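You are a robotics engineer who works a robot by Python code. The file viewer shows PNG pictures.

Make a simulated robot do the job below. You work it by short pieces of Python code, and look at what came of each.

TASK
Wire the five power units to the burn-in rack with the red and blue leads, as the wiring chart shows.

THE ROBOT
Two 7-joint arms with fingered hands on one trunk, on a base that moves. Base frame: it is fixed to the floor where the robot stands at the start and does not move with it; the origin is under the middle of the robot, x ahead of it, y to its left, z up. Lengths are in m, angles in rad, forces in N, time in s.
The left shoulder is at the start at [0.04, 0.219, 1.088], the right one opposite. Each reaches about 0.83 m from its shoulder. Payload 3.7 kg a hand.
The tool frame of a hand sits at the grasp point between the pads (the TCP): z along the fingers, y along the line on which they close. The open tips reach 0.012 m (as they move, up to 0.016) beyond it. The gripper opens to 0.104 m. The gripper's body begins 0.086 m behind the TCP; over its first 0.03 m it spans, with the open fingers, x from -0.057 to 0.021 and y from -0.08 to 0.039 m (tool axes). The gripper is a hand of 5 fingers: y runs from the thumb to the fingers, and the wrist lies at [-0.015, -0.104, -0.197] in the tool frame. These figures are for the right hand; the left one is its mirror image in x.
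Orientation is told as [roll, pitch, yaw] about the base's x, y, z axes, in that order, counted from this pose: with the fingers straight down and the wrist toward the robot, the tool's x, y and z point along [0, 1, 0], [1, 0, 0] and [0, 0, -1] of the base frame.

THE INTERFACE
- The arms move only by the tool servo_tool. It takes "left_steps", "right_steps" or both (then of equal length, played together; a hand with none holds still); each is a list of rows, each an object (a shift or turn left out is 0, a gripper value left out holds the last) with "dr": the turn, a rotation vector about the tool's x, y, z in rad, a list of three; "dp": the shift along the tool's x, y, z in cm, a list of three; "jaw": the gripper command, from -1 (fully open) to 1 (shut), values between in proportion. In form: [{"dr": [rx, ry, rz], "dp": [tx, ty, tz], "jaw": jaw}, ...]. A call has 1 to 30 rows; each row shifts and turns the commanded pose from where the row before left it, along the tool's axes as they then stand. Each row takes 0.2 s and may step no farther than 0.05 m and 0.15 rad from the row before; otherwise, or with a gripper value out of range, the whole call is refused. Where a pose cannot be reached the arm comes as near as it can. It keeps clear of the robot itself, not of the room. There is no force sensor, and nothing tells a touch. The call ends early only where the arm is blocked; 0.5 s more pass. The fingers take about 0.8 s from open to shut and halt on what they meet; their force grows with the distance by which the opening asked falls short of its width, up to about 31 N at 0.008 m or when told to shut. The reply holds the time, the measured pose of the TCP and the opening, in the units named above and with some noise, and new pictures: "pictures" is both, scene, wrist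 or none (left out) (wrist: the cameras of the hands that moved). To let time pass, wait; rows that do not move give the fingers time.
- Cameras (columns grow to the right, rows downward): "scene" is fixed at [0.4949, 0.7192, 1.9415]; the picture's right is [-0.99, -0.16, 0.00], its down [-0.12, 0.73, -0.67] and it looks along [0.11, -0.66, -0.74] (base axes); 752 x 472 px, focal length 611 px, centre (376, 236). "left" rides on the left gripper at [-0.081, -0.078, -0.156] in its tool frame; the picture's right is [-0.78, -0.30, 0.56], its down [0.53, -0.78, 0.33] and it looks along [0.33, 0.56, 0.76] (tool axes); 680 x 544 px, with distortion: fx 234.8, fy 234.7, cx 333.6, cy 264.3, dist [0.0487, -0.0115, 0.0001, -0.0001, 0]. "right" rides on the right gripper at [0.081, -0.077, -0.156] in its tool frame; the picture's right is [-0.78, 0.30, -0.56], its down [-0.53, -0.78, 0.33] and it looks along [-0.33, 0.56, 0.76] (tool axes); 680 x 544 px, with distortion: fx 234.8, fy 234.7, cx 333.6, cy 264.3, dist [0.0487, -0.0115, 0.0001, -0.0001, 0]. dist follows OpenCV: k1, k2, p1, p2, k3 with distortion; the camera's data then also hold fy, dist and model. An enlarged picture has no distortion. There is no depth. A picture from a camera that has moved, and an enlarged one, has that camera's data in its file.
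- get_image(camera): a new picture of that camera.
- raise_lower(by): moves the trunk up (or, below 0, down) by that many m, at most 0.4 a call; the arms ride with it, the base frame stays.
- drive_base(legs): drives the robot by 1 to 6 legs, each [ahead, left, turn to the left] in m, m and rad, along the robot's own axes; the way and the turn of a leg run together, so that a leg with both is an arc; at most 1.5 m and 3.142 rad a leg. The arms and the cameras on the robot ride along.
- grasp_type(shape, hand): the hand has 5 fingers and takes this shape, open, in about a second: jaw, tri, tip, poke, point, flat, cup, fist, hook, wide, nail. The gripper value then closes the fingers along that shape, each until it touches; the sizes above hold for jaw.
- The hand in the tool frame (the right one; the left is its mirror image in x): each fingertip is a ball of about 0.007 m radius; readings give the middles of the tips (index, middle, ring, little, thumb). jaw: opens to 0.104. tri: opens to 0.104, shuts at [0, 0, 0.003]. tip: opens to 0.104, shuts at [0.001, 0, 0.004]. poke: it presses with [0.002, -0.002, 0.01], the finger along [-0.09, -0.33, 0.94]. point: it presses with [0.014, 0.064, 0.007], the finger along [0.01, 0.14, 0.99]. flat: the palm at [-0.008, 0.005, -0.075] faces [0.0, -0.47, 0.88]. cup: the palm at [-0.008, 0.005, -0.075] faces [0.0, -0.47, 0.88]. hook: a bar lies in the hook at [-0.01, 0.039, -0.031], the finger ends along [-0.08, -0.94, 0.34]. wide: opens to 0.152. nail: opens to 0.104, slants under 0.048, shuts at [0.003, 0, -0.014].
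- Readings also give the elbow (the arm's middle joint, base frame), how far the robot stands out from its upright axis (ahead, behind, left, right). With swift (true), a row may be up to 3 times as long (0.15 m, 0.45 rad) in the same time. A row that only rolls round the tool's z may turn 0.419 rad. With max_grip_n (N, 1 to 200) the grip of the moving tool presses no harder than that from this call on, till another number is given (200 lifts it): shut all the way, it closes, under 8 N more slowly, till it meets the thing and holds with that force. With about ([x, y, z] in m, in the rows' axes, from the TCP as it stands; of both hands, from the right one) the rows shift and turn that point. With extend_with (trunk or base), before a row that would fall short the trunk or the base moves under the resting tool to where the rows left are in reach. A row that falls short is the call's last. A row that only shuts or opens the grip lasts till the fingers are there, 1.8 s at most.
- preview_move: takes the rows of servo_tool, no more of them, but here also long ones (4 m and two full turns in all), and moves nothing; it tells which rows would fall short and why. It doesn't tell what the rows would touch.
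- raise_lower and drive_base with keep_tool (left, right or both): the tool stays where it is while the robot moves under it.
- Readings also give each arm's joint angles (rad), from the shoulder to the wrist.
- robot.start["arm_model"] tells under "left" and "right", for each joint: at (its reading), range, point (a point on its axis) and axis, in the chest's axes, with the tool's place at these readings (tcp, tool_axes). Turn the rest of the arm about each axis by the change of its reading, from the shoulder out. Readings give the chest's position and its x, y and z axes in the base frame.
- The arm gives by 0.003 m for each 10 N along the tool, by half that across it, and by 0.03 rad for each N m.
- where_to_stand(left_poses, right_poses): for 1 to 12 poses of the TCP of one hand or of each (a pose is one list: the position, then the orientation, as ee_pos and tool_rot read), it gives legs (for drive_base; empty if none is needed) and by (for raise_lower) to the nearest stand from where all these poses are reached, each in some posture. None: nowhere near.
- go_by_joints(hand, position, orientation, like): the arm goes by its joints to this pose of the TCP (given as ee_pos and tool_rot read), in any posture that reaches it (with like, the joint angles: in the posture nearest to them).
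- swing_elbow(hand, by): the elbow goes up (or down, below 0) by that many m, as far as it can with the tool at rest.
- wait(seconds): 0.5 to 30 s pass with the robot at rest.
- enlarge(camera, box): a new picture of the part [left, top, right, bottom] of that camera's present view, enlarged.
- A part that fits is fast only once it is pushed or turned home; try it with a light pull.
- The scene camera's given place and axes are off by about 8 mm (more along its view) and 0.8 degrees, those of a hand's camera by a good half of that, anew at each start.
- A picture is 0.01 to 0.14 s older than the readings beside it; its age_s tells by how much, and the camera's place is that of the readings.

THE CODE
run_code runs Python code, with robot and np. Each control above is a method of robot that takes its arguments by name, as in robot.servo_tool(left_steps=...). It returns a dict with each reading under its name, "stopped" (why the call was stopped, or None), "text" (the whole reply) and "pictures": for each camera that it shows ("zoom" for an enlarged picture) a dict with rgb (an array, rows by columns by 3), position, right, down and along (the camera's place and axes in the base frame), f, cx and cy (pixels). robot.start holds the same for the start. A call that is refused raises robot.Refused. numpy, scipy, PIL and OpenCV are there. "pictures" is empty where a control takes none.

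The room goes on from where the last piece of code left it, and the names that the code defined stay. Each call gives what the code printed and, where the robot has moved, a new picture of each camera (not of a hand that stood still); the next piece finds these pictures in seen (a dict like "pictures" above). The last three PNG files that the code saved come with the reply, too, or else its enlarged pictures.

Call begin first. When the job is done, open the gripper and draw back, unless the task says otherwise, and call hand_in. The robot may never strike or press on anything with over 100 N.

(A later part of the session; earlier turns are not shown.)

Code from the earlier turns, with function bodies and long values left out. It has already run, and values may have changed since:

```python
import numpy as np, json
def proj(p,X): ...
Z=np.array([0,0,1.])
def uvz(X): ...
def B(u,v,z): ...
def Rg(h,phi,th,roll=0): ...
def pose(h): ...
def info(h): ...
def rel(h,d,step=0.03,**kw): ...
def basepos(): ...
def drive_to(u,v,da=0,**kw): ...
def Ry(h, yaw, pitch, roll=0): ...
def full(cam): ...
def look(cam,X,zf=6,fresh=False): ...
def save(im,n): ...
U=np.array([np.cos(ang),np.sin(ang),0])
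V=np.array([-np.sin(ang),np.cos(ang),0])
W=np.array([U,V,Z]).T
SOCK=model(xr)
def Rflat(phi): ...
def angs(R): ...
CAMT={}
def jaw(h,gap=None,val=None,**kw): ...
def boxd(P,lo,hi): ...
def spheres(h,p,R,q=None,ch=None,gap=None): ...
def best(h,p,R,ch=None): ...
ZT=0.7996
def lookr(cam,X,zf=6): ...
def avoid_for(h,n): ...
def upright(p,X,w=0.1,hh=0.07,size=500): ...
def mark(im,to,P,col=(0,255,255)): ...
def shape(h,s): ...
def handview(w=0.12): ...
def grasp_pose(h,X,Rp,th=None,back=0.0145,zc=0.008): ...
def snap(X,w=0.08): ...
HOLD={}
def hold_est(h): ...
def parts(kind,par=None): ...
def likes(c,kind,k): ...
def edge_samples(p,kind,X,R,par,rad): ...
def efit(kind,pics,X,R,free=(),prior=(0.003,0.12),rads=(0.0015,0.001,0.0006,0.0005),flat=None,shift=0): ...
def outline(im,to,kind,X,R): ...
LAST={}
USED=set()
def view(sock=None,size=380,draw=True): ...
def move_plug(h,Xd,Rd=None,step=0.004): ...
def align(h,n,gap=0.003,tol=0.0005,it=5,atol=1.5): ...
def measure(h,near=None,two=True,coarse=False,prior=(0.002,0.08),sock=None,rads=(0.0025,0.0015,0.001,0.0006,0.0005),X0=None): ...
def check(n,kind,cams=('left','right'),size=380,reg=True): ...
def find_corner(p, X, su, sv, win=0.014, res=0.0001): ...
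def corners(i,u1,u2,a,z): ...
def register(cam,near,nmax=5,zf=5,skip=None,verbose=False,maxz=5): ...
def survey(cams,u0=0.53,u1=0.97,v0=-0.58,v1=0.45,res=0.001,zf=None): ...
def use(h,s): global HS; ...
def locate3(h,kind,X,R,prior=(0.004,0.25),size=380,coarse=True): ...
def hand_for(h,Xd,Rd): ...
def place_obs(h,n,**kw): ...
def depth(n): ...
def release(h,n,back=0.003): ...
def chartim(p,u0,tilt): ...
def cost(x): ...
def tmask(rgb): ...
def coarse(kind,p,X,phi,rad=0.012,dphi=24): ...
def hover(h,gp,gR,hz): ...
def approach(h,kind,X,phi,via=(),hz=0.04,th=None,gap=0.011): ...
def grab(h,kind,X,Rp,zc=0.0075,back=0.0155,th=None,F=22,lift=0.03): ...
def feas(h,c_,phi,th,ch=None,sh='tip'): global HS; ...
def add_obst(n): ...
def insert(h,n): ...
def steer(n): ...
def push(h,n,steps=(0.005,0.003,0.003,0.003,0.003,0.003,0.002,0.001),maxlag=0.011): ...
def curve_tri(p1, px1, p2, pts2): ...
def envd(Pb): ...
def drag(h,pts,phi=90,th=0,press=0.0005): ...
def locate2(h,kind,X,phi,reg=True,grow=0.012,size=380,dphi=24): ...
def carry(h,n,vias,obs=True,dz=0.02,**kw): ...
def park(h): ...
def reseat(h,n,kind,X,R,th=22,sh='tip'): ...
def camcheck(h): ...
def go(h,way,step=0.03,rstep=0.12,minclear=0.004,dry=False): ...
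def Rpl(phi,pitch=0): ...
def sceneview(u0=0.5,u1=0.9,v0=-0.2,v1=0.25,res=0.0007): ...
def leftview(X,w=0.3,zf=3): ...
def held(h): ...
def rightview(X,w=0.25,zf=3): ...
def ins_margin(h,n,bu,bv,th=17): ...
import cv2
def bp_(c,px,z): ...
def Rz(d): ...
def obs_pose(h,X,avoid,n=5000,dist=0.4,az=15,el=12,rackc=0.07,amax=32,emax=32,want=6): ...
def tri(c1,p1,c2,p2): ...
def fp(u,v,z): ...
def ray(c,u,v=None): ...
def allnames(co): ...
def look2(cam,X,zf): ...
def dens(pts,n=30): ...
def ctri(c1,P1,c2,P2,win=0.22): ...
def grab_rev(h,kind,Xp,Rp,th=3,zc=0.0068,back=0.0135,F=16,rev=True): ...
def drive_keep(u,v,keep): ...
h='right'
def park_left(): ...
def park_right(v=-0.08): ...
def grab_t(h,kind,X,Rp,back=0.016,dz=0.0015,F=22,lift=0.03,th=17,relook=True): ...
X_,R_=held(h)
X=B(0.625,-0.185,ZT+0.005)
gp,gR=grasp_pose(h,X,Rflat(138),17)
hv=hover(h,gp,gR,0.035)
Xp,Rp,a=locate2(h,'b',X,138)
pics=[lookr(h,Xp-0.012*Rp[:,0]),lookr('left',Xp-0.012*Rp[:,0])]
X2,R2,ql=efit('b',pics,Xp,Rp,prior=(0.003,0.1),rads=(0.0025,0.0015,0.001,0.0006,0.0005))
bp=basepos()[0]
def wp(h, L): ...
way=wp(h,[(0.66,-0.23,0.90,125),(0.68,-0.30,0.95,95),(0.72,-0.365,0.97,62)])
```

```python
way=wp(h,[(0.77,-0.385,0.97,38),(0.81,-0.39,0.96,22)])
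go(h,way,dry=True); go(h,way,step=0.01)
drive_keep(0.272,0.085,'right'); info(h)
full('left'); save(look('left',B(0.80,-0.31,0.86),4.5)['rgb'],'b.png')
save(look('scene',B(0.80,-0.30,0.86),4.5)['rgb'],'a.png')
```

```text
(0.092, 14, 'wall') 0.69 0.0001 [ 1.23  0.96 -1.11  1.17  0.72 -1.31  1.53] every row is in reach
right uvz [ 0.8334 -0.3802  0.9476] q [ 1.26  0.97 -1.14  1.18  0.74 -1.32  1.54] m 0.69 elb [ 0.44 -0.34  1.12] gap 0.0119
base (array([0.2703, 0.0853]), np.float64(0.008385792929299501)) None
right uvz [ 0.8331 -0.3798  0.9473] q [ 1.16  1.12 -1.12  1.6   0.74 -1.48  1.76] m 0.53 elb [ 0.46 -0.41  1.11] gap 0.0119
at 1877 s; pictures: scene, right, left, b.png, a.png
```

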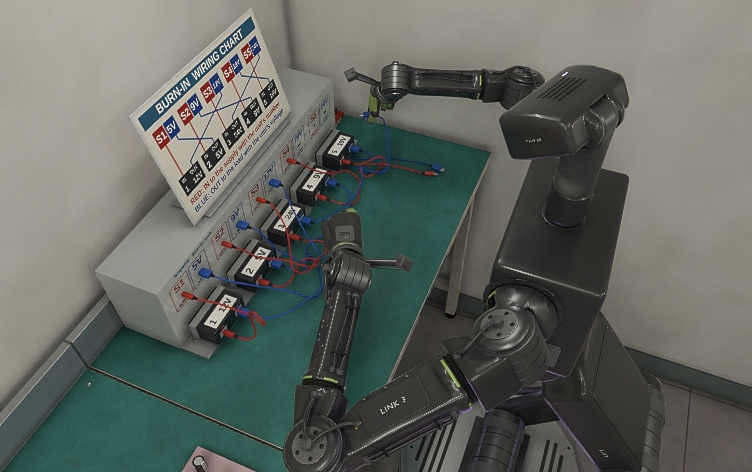

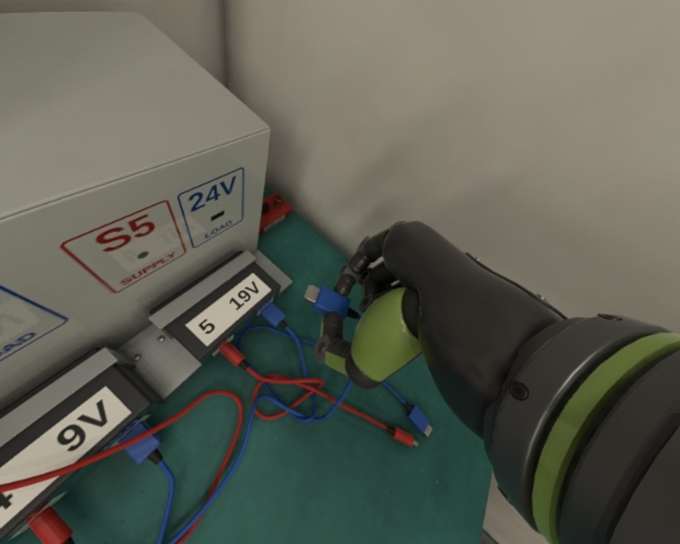

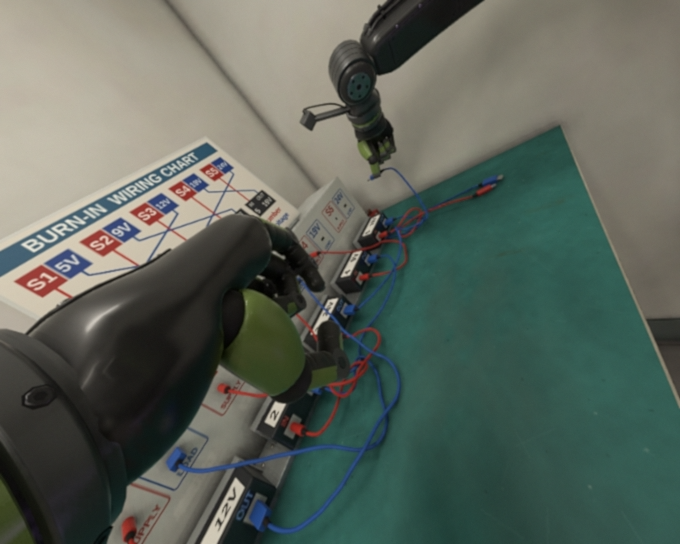

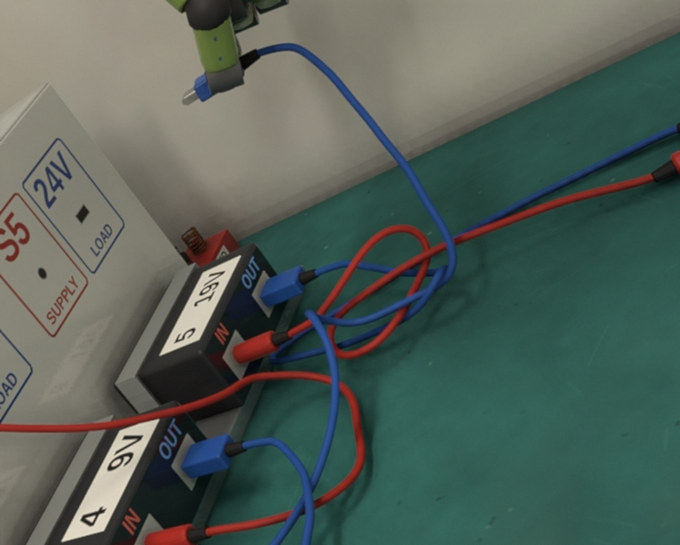

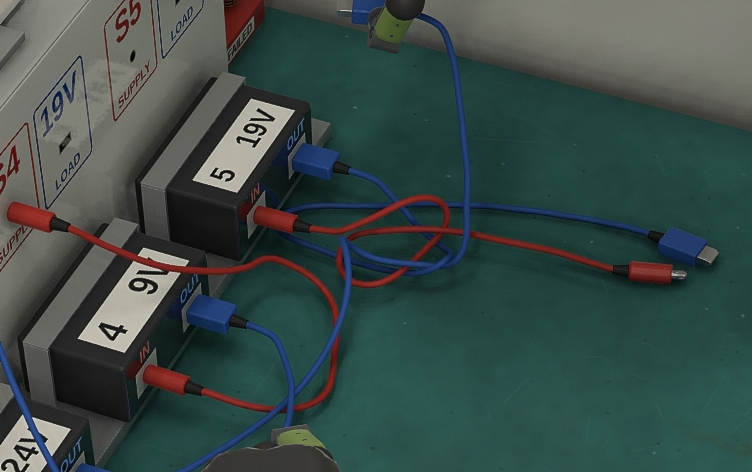

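```python
way=[hand_for(h,B(0.89,-0.382,0.942),Rflat(8))]
go(h,way,dry=True); go(h,way,step=0.01)
drive_keep(0.277,0.045,'right'); info(h)
place_obs(h,'L5',el=14,az=14)
way=[hand_for(h,SOCK['L5']-0.035*U,Rflat(0))]
go(h,way,dry=True); go(h,way,step=0.008)
measure(h,SOCK['L5'],sock='L5',coarse=True); save(np.hstack([view('L5'),view('L5',draw=False)]),'a.png')
save(look('scene',B(0.82,-0.30,0.86),4.5)['rgb'],'b.png')
go(h,[hand_for(h,SOCK['L5']-0.02*U,Rflat(0)),hand_for(h,SOCK['L5']+0.008*U,Rflat(0))],dry=True)
```

```text
(0.079, 5, 'rack') 0.44 0.0001 [ 1.21  0.9  -1.14  1.3   0.63 -1.57  1.89] every row is in reach
right uvz [ 0.8742 -0.3871  0.9293] q [ 1.2   0.91 -1.13  1.31  0.62 -1.57  1.89] m 0.43 elb [ 0.51 -0.37  1.1 ] gap 0.0119
base (array([0.2779, 0.0417]), np.float64(0.003385792929299525)) None
right uvz [ 0.8746 -0.3888  0.9295] q [ 1.19  0.87 -1.13  1.41  0.61 -1.67  1.97] m 0.34 elb [ 0.53 -0.41  1.09] gap 0.0119
283 12 {'env': 1701, 'obst': 8, 'hand': 53, 'ik': 2, 'margin': 2}
observer [0.8327 0.0498 1.0706] az 17 2.25
left uvz [ 0.9542 -0.0748  1.1151] q [ 1.65  0.09 -2.08  0.73  0.95  0.86  0.49] m 0.49 elb [0.63 0.27 1.18] gap 0.0234
(0.045, 2, 'rack') 0.34 0.0002 [ 1.24  0.68 -1.14  1.1   0.55 -1.65  2.  ] every row is in reach
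right uvz [ 0.9142 -0.3832  0.9173] q [ 1.24  0.68 -1.13  1.1   0.54 -1.66  2.  ] m 0.34 elb [ 0.57 -0.36  1.09] gap 0.0119
tip-sock [-25.1  -0.    0.1] [-0.5  4.   3.3] [[78, 27, 41], [43, 35, 50]] tool [18.  -2.3 -8.1] gap 0.0119
(-0.005, 13, 'chart') 0.36 0.0001 [ 1.35  0.44 -1.19  0.61  0.49 -1.52  1.82] every row is in reach
at 1886 s; pictures: scene, right, left, a.png, b.png
```

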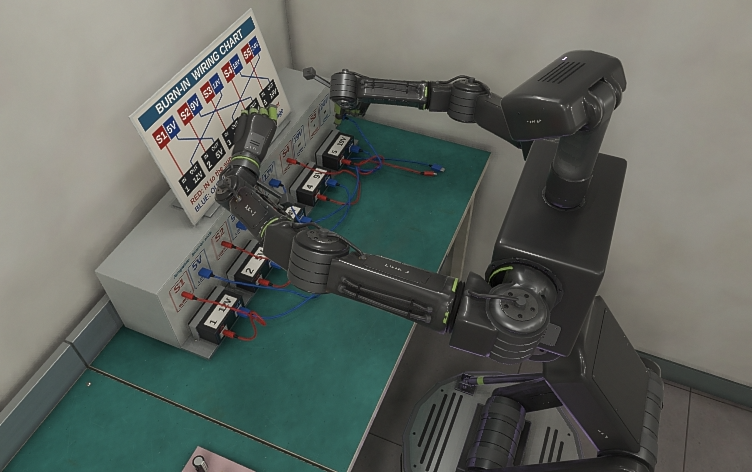

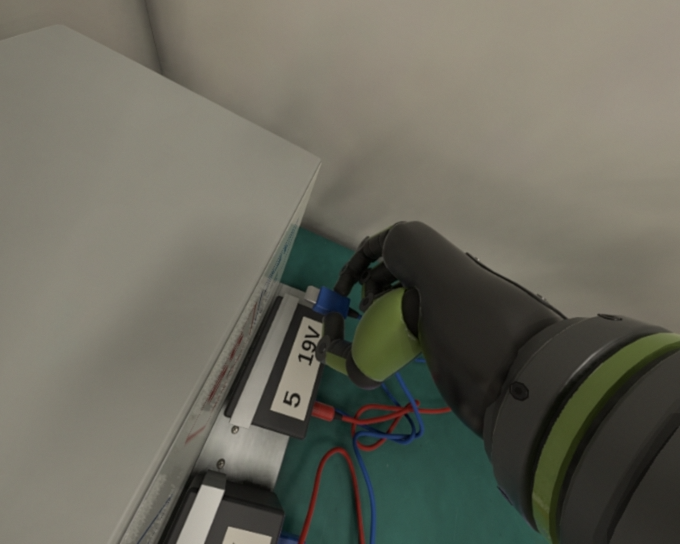

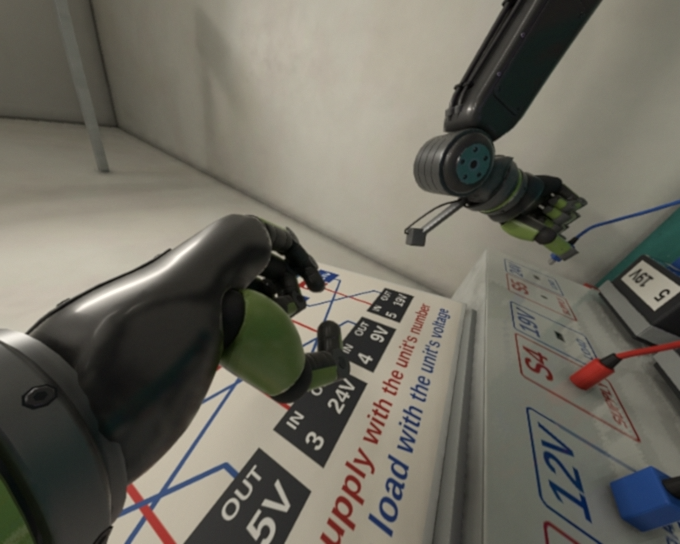

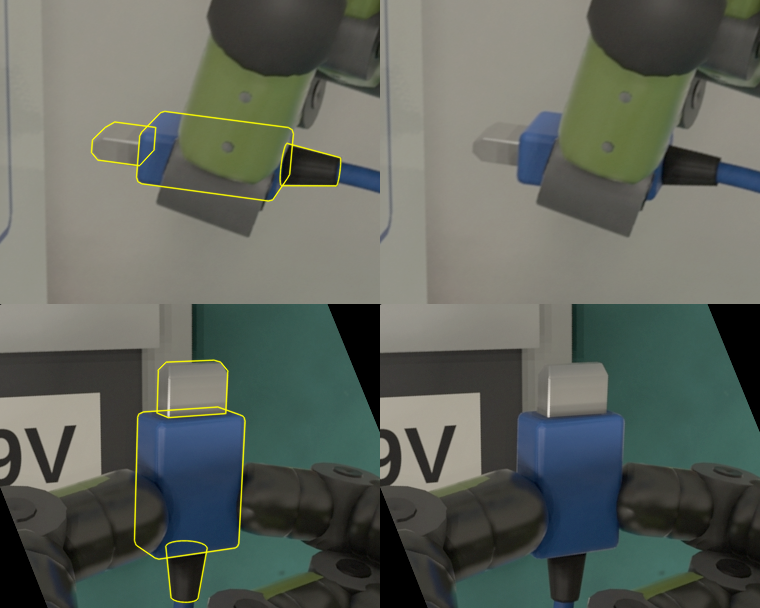

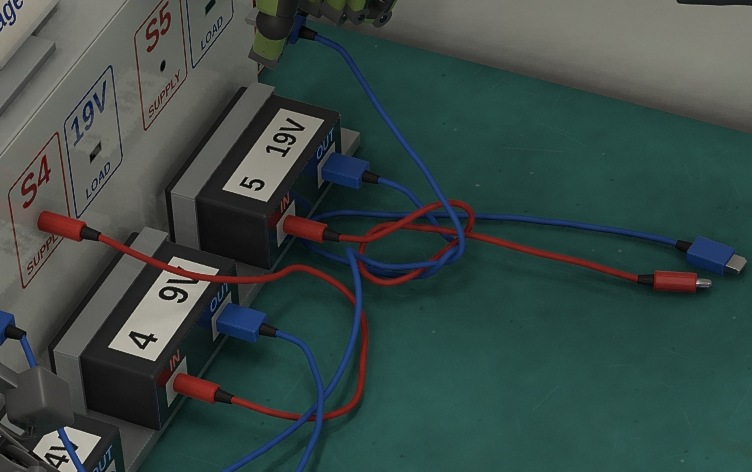

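```python
for pt in (0,2):
    p,R=hand_for(h,SOCK['L5']+0.003*U,Rpl(0,pt)); m,q=best(h,p,R); P,r=spheres(h,p,R,q,gap=0.012); d=envd(P)-r[:,None]
    print(angs(R),uvz(p+R@CAMT[h][0]),uvz(P[13]),r[13],np.round(d[13],3),np.round(d.min(0),3),d.argmin(0))
pS=look('scene',B(1.0,-0.29,1.06),6); register('left',SOCK['L5'],nmax=3,skip=USED); pL=lookr('left',B(1.0,-0.29,1.06),4)
def mark(p,pts):
    im=p['rgb'].copy()
    for X in pts:
        x,y=proj(p,X)[0]; cv2.circle(im,(int(round(x)),int(round(y))),3,(0,255,255),-1)
    return im
import cv2
edge=[B(0.9959+t*np.sin(.26),-0.275,1.01+t*np.cos(.26)) for t in np.arange(0,0.2,0.02)]
pp,RR=pose(h); camnow=pp+RR@CAMT[h][0]
p,R=hand_for(h,SOCK['L5']+0.003*U,Rflat(0)); camend=p+R@CAMT[h][0]
save(mark(pS,edge+[camnow,camend]),'a.png'); save(mark(pL,edge+[camnow,camend]),'b.png'); print(uvz(camnow),uvz(camend))
```

```text
[ -0.9  11.6 176.4] [ 1.0022 -0.2945  1.0847] [ 1.0037 -0.2879  1.0941] 0.021 [ 0.273  0.216  0.073 -0.002  0.243] [ 0.126  0.069  0.006 -0.002  0.114] [ 1  1  1 13  5]
[ -0.9  13.6 176.4] [ 0.9967 -0.2945  1.0858] [ 0.9979 -0.2879  1.0953] 0.021 [0.275 0.217 0.074 0.003 0.243] [0.125 0.068 0.006 0.003 0.114] [ 1  1  1 13  5]
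[ 0.9531 -0.3032  1.092 ] [ 1.0022 -0.2945  1.0847]
at 1886 s; pictures: a.png, b.png
```

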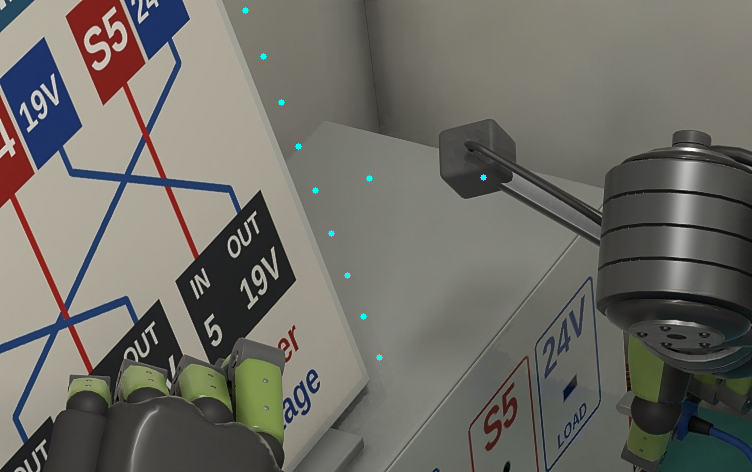

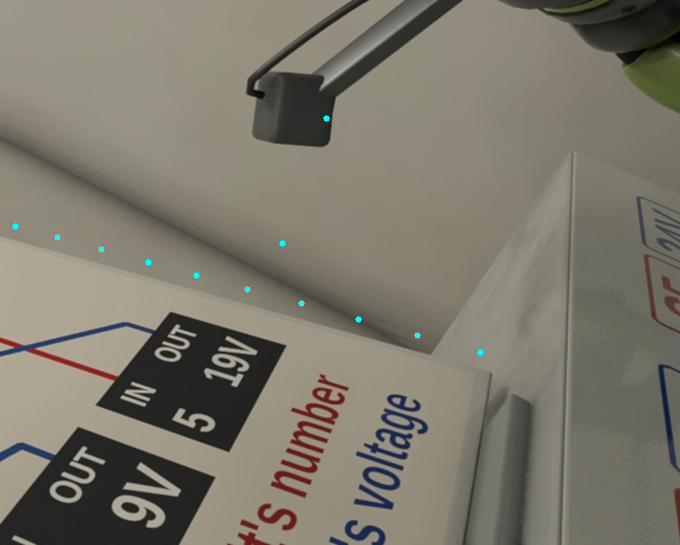

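```python
print(tri(pS,(364,381),pL,(487,374)))
for px in [(300,319),(150,278),(20,243)]:
    c_=[tri(pS,(364+(213-364)*t,381*(1-t)),pL,px) for t in np.linspace(0,1.2,121)]
    b_=min(c_,key=lambda x:x[1]); print(px,b_)
```

```text
(array([ 0.9956, -0.2613,  1.0071]), np.float64(0.5))
(300, 319) (array([ 1.0046, -0.2525,  1.0658]), np.float64(0.1))
(150, 278) (array([ 1.0198, -0.2535,  1.1189]), np.float64(0.0))
(20, 243) (array([ 1.0354, -0.2548,  1.1725]), np.float64(0.0))
at 1886 s; pictures: none, as the robot has not moved
```

```python
def envd(Pb):
    P=Pb@W; cs=np.array([np.cos(.26),0,-np.sin(.26)]); cu=np.array([np.sin(.26),0,np.cos(.26)]); Q=P-[0.9959,0,1.01]
    Pc=np.stack([Q@cs,Q[:,1],Q@cu],1)
    return np.stack([boxd(P,[.525,-.6,.7],[1.3,2,ZT]),boxd(P,[.8896,-.41,.7],[1,.31,.857]),boxd(P,[.9646,-.44,.7],[1.2,.34,1.0]),boxd(Pc,[-0.003,-.262,-.01],[.05,.175,.28]),P[:,1]+0.552],1)
align(h,'L5',gap=0.012,it=1); print(angs(pose(h)[1])); align(h,'L5',gap=0.006,it=1); print(angs(pose(h)[1])); info(h)
p,R=hand_for(h,SOCK['L5']+0.005*U,Rflat(0)); m,q=best(h,p,R); P,r=spheres(h,p,R,q,gap=0.012); d=envd(P)-r[:,None]; print(m,np.round(d.min(0),3),d.argmin(0))
save(np.hstack([view('L5'),view('L5',draw=False)]),'a.png'); save(lookr('left',B(1.0,-0.29,1.06),4)['rgb'],'b.png')
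```

```text
tip-sock [-10.9  -1.1   1.3] [-2.7  1.1  0.7] [[68, 35, 41], [43, 28, 45]] tool [18.2 -1.4 -8.1] gap 0.0119
[ -1.2  12.  176.5]
tip-sock [-6.6 -1.1 -0.2] [ 0.2  0.  -0.3] [[69, 12, 38], [48, 33, 46]] tool [18.3 -1.5 -8.2] gap 0.0119
[  1.8  10.6 176.2]
right uvz [ 0.9312 -0.3855  0.9184] q [ 1.3   0.58 -1.18  0.91  0.5  -1.63  1.85] m 0.38 elb [ 0.58 -0.33  1.1 ] gap 0.0119
0.3298637909599591 [0.126 0.069 0.002 0.005 0.114] [ 1  1  5 13  5]
Traceback (most recent call last):
  File "code280", line 7, in <module>
    save(np.hstack([view('L5'),view('L5',draw=False)]),'a.png'); save(lookr('left',B(1.0,-0.29,1.06),4)['rgb'],'b.png')
                    ~~~~^^^^^^
  File "code41", line 21, in view
    if sock: mark(a,to,SOCK[sock])
             ~~~~^^^^^^^^^^^^^^^^^
TypeError: mark() takes 2 positional arguments but 3 were given
at 1888 s; pictures: scene, right, 5042_zoom.png, 5043_zoom.png, 5044_zoom.png
```

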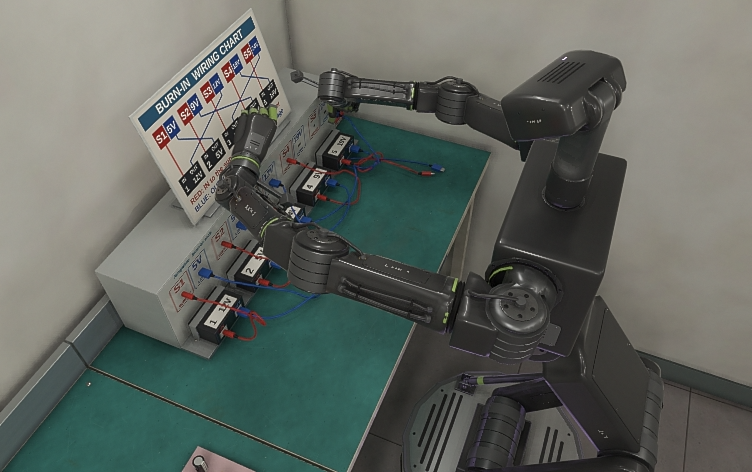

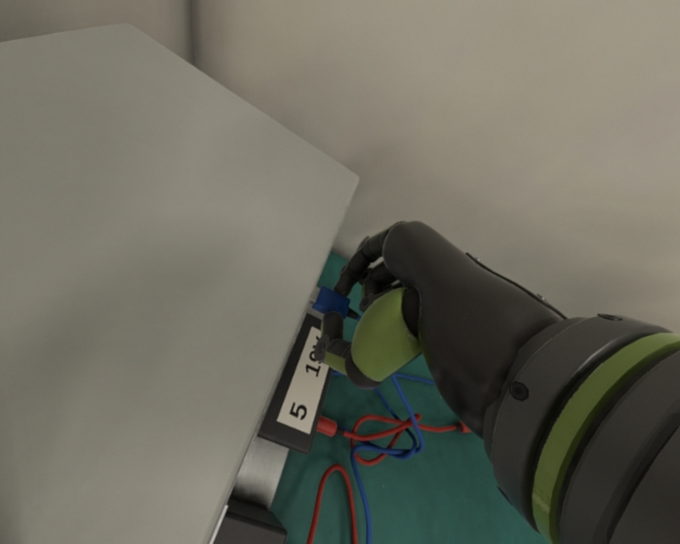

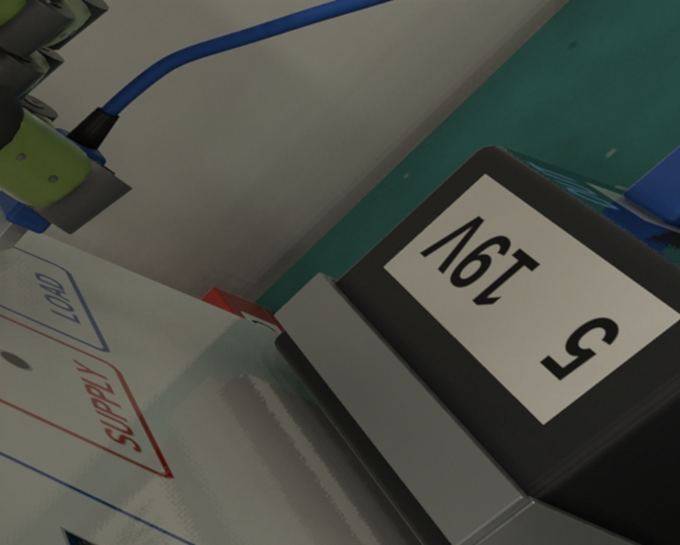

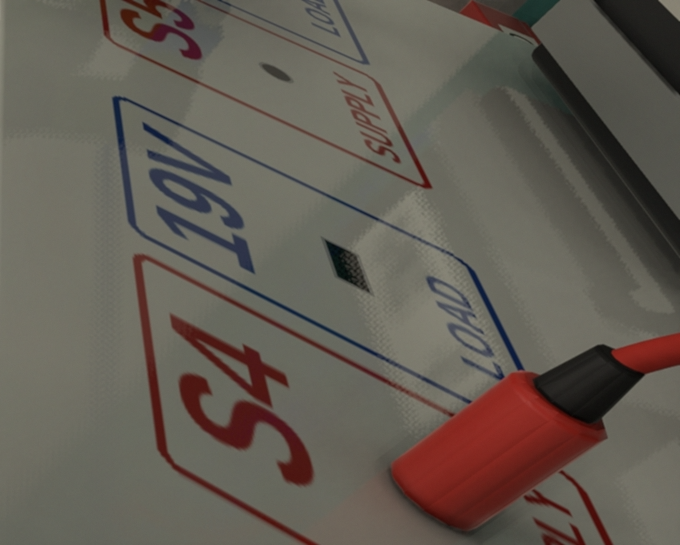

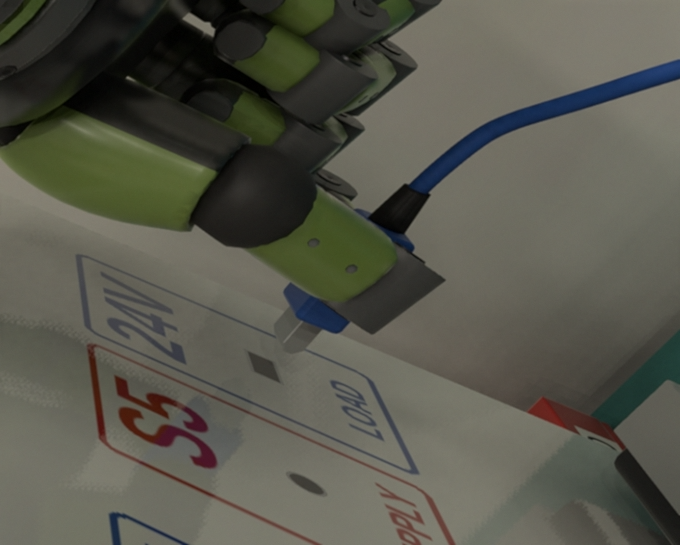

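```python
mark_pts=mark
save(lookr('left',B(1.0,-0.29,1.08),5)['rgb'],'b.png'); save(look('scene',B(1.0,-0.29,1.08),6)['rgb'],'c.png')
```

```text
at 1888 s; pictures: b.png, c.png
```

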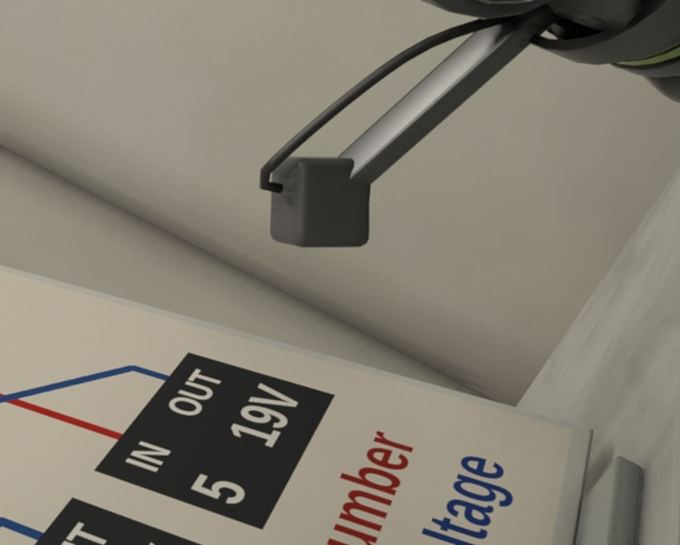

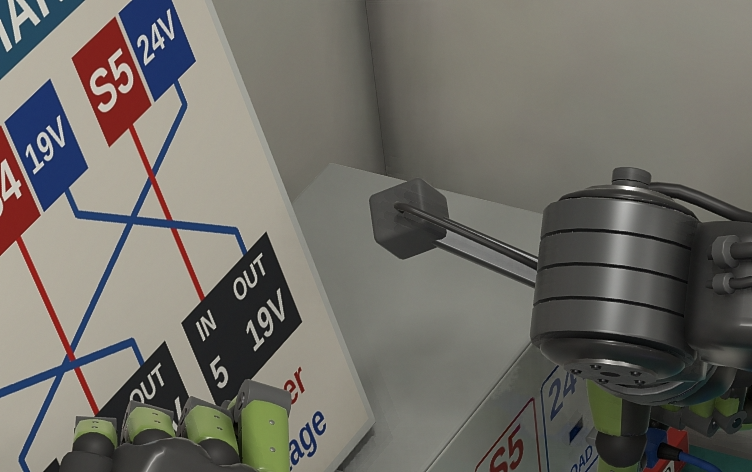

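```python
def mark(a,to,X):
    x,y=to(X)[0]; cv2.drawMarker(a,(int(round(x)),int(round(y))),(0,255,255),cv2.MARKER_CROSS,7,1)
ok=align(h,'L5'); ims=[view('L5')]; print(angs(pose(h)[1]))
if ok: ok=push(h,'L5'); ims+=[view('L5')]
ims.append(view('L5',draw=False)); save(np.hstack(ims),'a.png'); print('inserted',ok)
save(lookr('left',B(1.0,-0.29,1.08),5)['rgb'],'c.png')
if ok: save(release(h,'L5'),'b.png'); add_obst('L5')
```

```text
tip-sock [-3.8  0.4 -0.2] [ 0.5 -0.   0.3] [[54, 0, 41], [44, 13, 46]] tool [18.3 -1.6 -8.3] gap 0.0119
[  1.8  10.6 176.2]
right reg ['C5a'] [0.] [-0.2 -0.2  0.1] [ 0.1  0.1 -0.1]
tip-sock [ 1.   0.1 -0.3] [ 0.2  0.3 -0.1] [[36, 0, 25], [45, 12, 46]] tool [17.7 -1.  -7.2] gap 0.0119
right reg ['C5a'] [0.01] [-0.9 -1.5  0.5] [ 0.4  0.5 -0.3]
tip-sock [ 2.9  0.2 -0.3] [2.9 0.3 1.2] [[27, 0, 31], [48, 7, 47]] tool [17.  -1.4 -8. ] gap 0.012
right reg ['C5a'] [0.01] [-0.2 -1.7  0.2] [ 0.6  0.2 -0.1]
tip-sock [ 3.7  0.5 -0.1] [5.1 0.8 1.4] [[27, 0, 37], [47, 6, 50]] tool [16.8 -2.  -8.4] gap 0.0113
right reg ['C5a'] [0.01] [-0.4 -1.   0.2] [ 0.3  0.2 -0.2]
tip-sock [ 4.8 -0.7 -0.3] [ 2.4 -2.1  0. ] [[29, 0, 14], [41, 6, 46]] tool [14.7 -0.1 -5.8] gap 0.0112
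right reg ['C5a'] [0.01] [-0.3 -1.1  0.2] [ 0.4  0.2 -0.1]
tip-sock [ 5.4 -0.1 -0.1] [-0.1 -1.7  0.5] [[31, 0, 32], [40, 12, 44]] tool [15.3 -0.1 -7.9] gap 0.0114
right reg ['C5a'] [0.01] [-0.  -1.3  0.1] [ 0.5  0.1 -0.1]
tip-sock [9.6 0.7 0.4] [0.6 0.6 0.5] [[0, 0, 36], [41, 6, 43]] tool [15.4 -0.7 -9.3] gap 0.0114
right reg ['C5a'] [0.01] [ 0.  -1.2  0.1] [ 0.5  0.1 -0.1]
tip-sock [9.6 0.7 0.3] [0.5 0.4 0.6] [[0, 0, 35], [40, 9, 43]] tool [15.3 -0.7 -9.4] gap 0.0114
home; lag 6.7
inserted True
check L5 front-face [0.1 0.5 0.1] [-0.3 -0.1  0.2] [[137, 1, 43], [130, 0, 46]]
at 1898 s; pictures: scene, right, a.png, c.png, b.png
```

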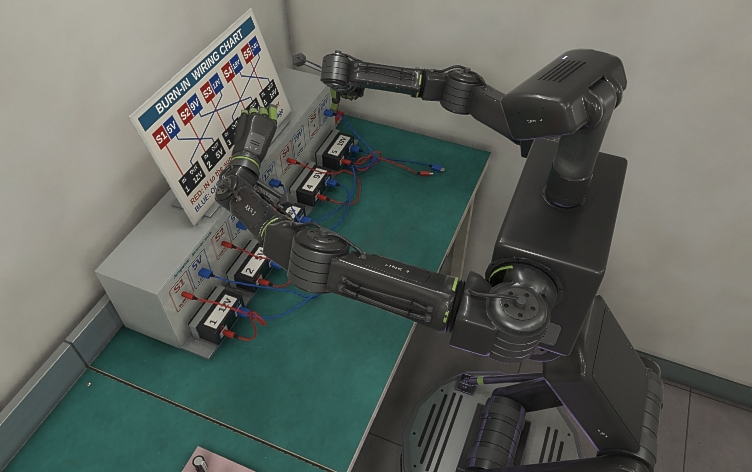

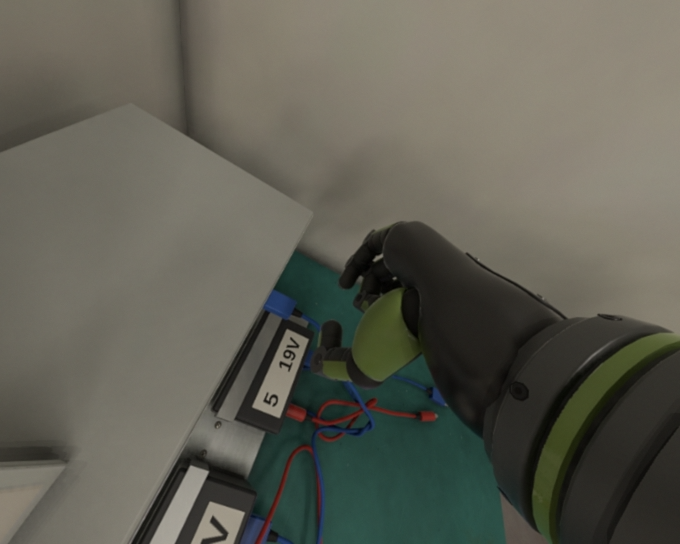

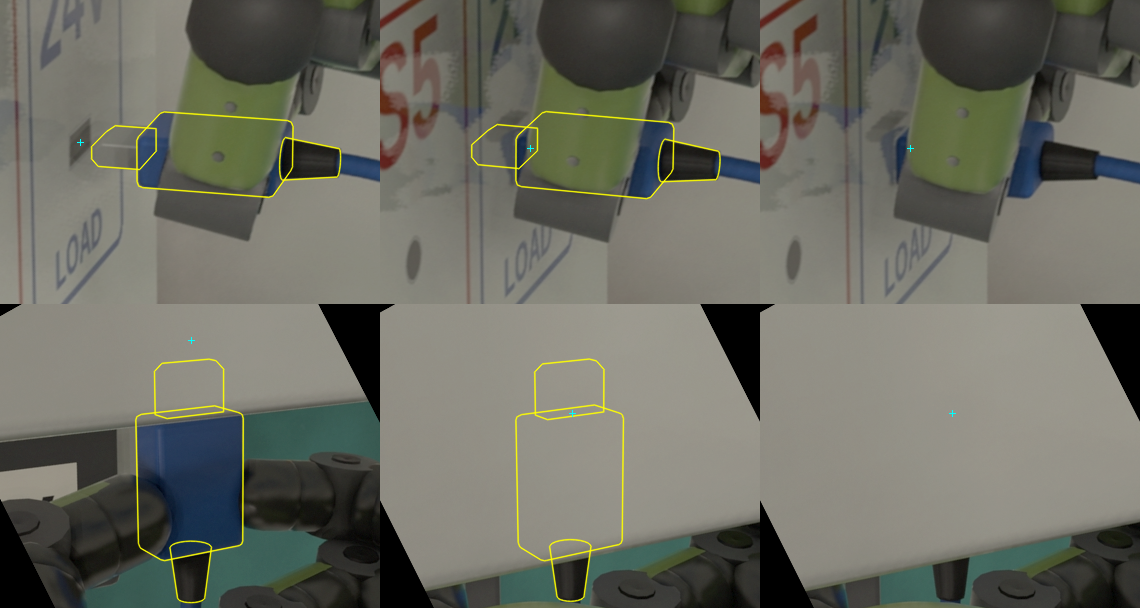

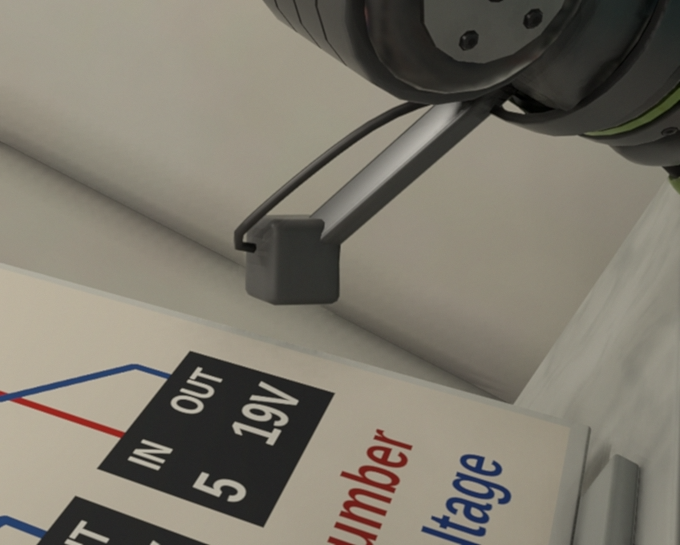

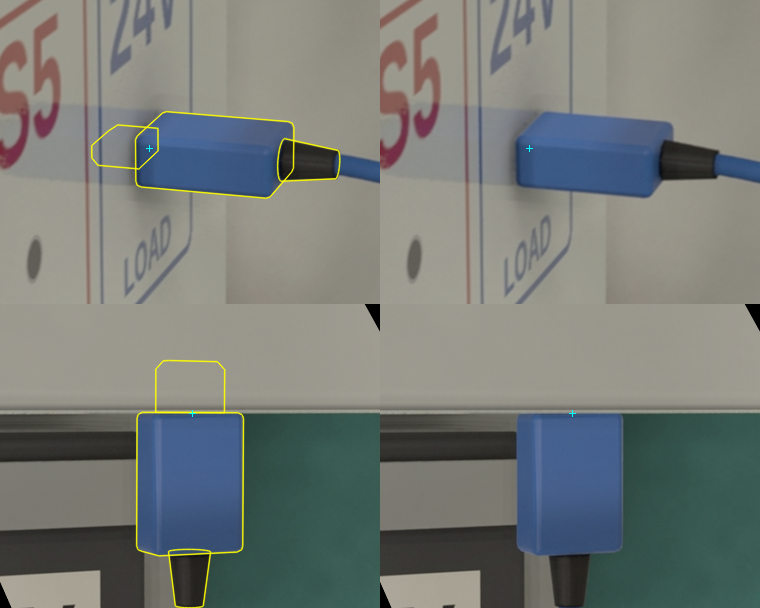

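```python
p,R=pose('left'); way=[(p-0.10*U+0.02*Z+0.04*V,R),(B(0.70,0.10,1.08),Ry('left',-55,20))]
go('left',way,dry=True); go('left',way)
p,R=pose('right')
way=[(p-0.05*U+0.04*Z,Rg(h,14,14)),(B(0.80,-0.34,1.03),Ry('right',65,10))]
go(h,way,dry=True); go(h,way)
drive_to(0.20,0.12)
way=[(B(0.62,-0.22,1.0),Ry('right',35,8))]
go(h,way,dry=True); go(h,way)
go('left',[(B(0.62,0.08,0.98),Ry('left',-62,30))])
m=survey(['right'],0.53,0.93,-0.55,-0.05,0.0005,zf=1.9); save(m,'a.png')
save(look('scene',B(0.77,-0.33,0.83),5)['rgb'],'b.png')
full('left'); save(look('left',B(0.78,-0.33,0.84),4.5)['rgb'],'c.png')
```

```text
(0.069, 2, 'chart') 0.28 0.0002 [ 1.72  0.98 -1.5   2.23  1.37 -0.73  0.45] every row is in reach
left uvz [0.6993 0.101  1.0813] q [ 1.65  0.98 -1.44  2.24  1.35 -0.75  0.44] m 0.28 elb [0.51 0.52 1.19] gap 0.0234
(0.006, 14, 'wall') 0.25 0.0002 [ 1.24  1.12 -0.93  1.19  2.04 -1.45 -1.08] every row is in reach
right uvz [ 0.8017 -0.3401  1.0296] q [ 1.27  1.13 -0.96  1.2   2.05 -1.44 -1.07] m 0.57 elb [ 0.47 -0.45  1.14] gap 0.0296
base (array([0.2013, 0.121 ]), np.float64(0.003385792929299525))
(0.069, 14, 'wall') 0.45 0.0002 [ 1.06  1.64 -1.04  2.06  1.78 -0.8  -0.24] every row is in reach
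right uvz [ 0.6189 -0.2203  0.9972] q [ 1.03  1.64 -1.01  2.07  1.76 -0.8  -0.22] m 0.45 elb [ 0.25 -0.42  1.18] gap 0.0296
left uvz [0.6192 0.0812 0.9818] q [ 1.26  0.74 -1.46  2.16  0.73 -0.54  0.65] m 0.35 elb [0.47 0.54 1.09] gap 0.0234
at 1913 s; pictures: scene, right, left, a.png, b.png, c.png
```

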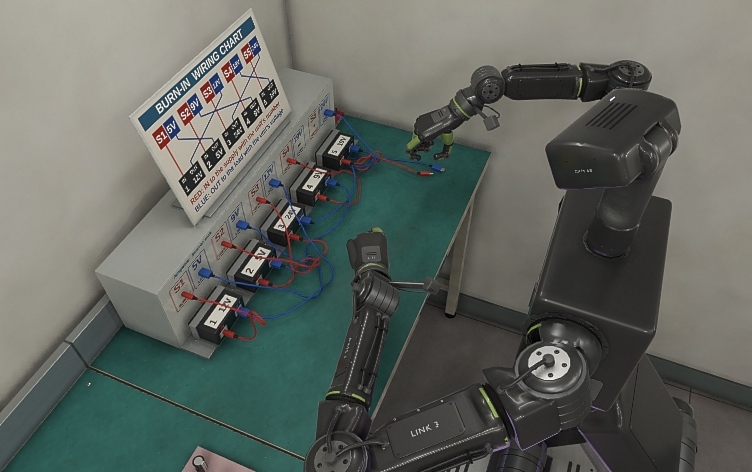

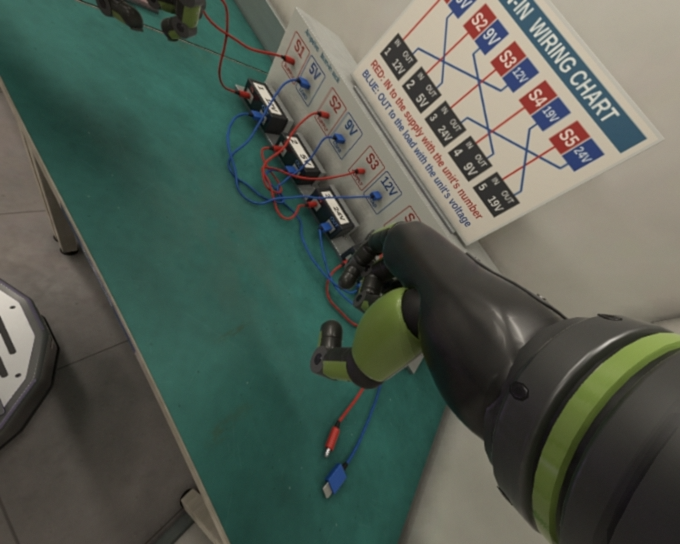

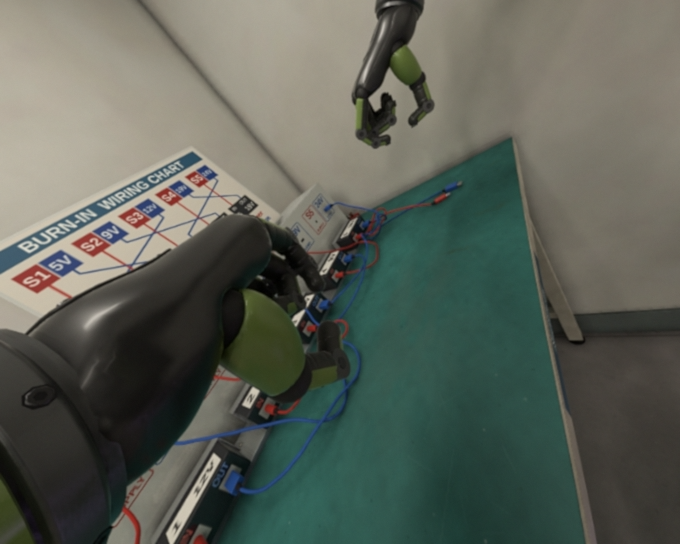

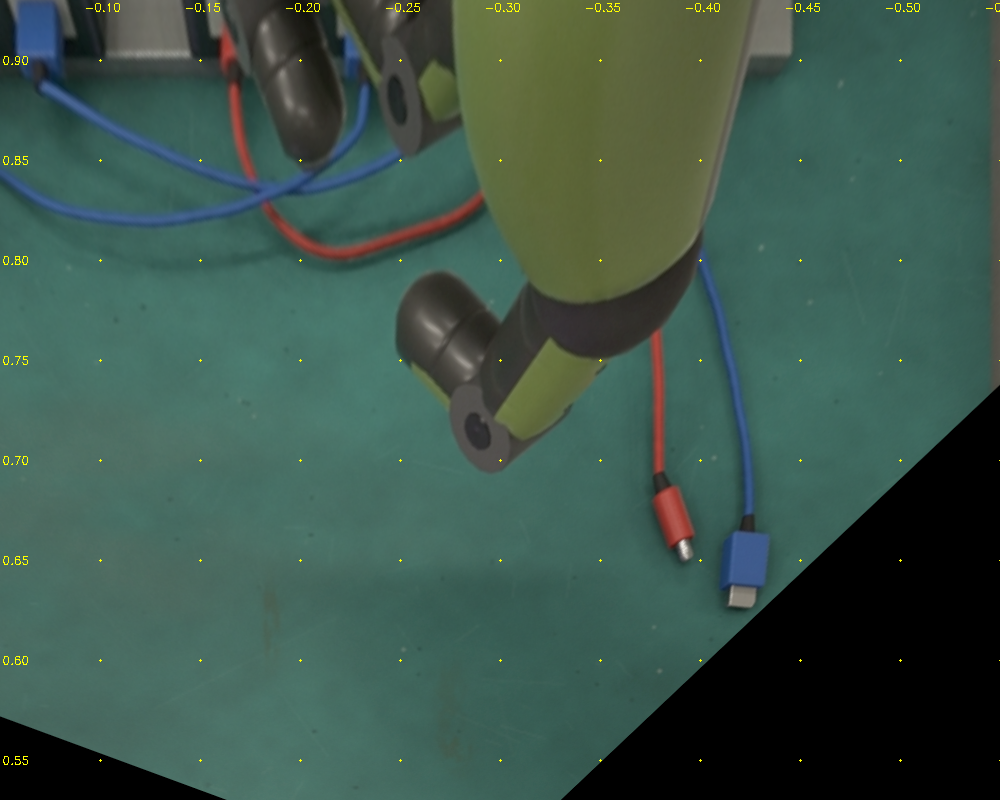

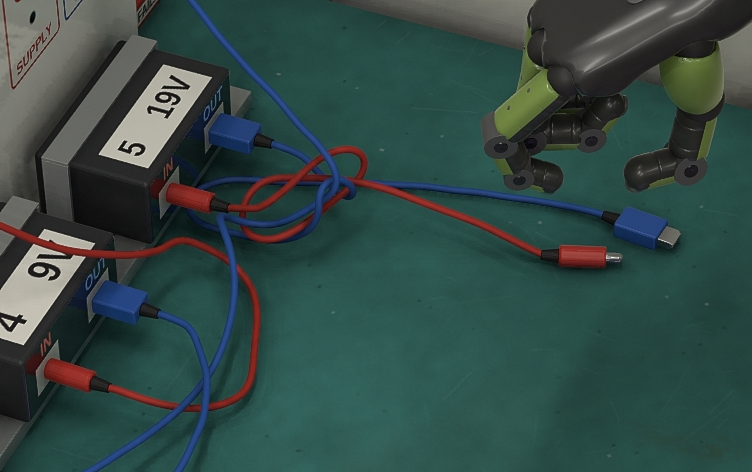

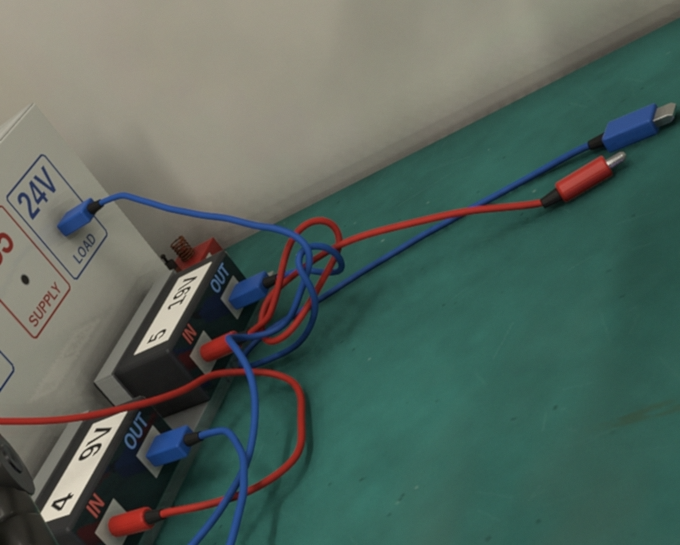

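```python
way=[(B(0.70,-0.33,0.99),Ry('right',75,-10))]
for R_ in [Ry('right',90,0),Rg(h,20,17),Rg(h,0,17)]:
    p_=B(0.70,-0.34,1.0); cp=p_+R_@CAMT[h][0]; print(uvz(cp)); go(h,[(p_,R_)],dry=True)
```

```text
[ 0.6183 -0.421   1.1587]
(0.05, 12, 'wall') 0.1 0.0002 [ 1.42  0.94 -1.02  0.7   1.84 -1.9  -1.69] every row is in reach
[ 0.7021 -0.253   1.1757]
(0.069, 14, 'wall') 0.4 0.0002 [ 1.1   1.3  -0.97  1.88  0.81 -1.59  1.79] every row is in reach
[ 0.7317 -0.259   1.1757]
(0.069, 14, 'wall') 0.11 0.0002 [ 1.14  1.15 -0.97  1.81  0.72 -1.89  2.06] every row is in reach
at 1913 s; pictures: scene
```

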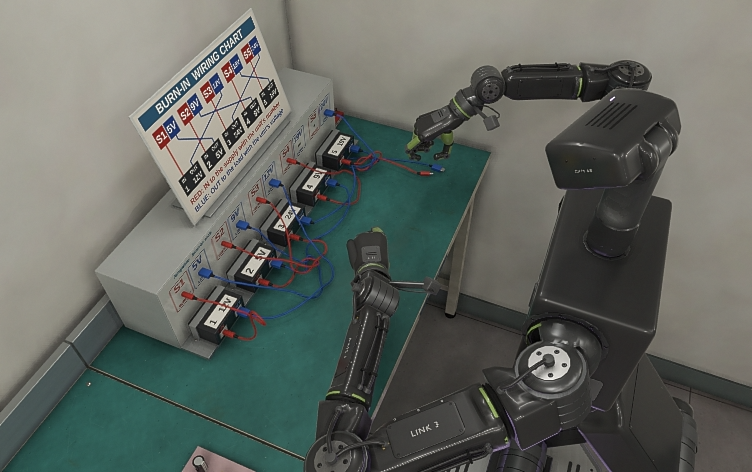

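```python
Xc=B(0.81,-0.335,0.845)
go(h,[(B(0.70,-0.36,0.92),Rg(h,30,17))],minclear=0.03)
full('right'); pA=look('right',Xc,5); save(pA['rgb'],'a.png')
go(h,[(B(0.70,-0.36,0.90),Rg(h,85,17))],minclear=0.03)
full('right'); pB=look('right',Xc,5); save(pB['rgb'],'b.png')
full('left'); pC=look('left',Xc,8); save(pC['rgb'],'c.png')
```

```text
right uvz [ 0.7023 -0.3616  0.9215] q [ 0.98  1.39 -1.1   1.82  0.78 -1.2   1.72] m 0.69 elb [ 0.31 -0.41  1.14] gap 0.0296
right uvz [ 0.701  -0.3597  0.9   ] q [ 0.9   1.43 -1.08  1.47  1.73 -0.72  0.1 ] m 1.04 elb [ 0.3  -0.41  1.14] gap 0.0296
at 1918 s; pictures: scene, right, a.png, b.png, c.png
```

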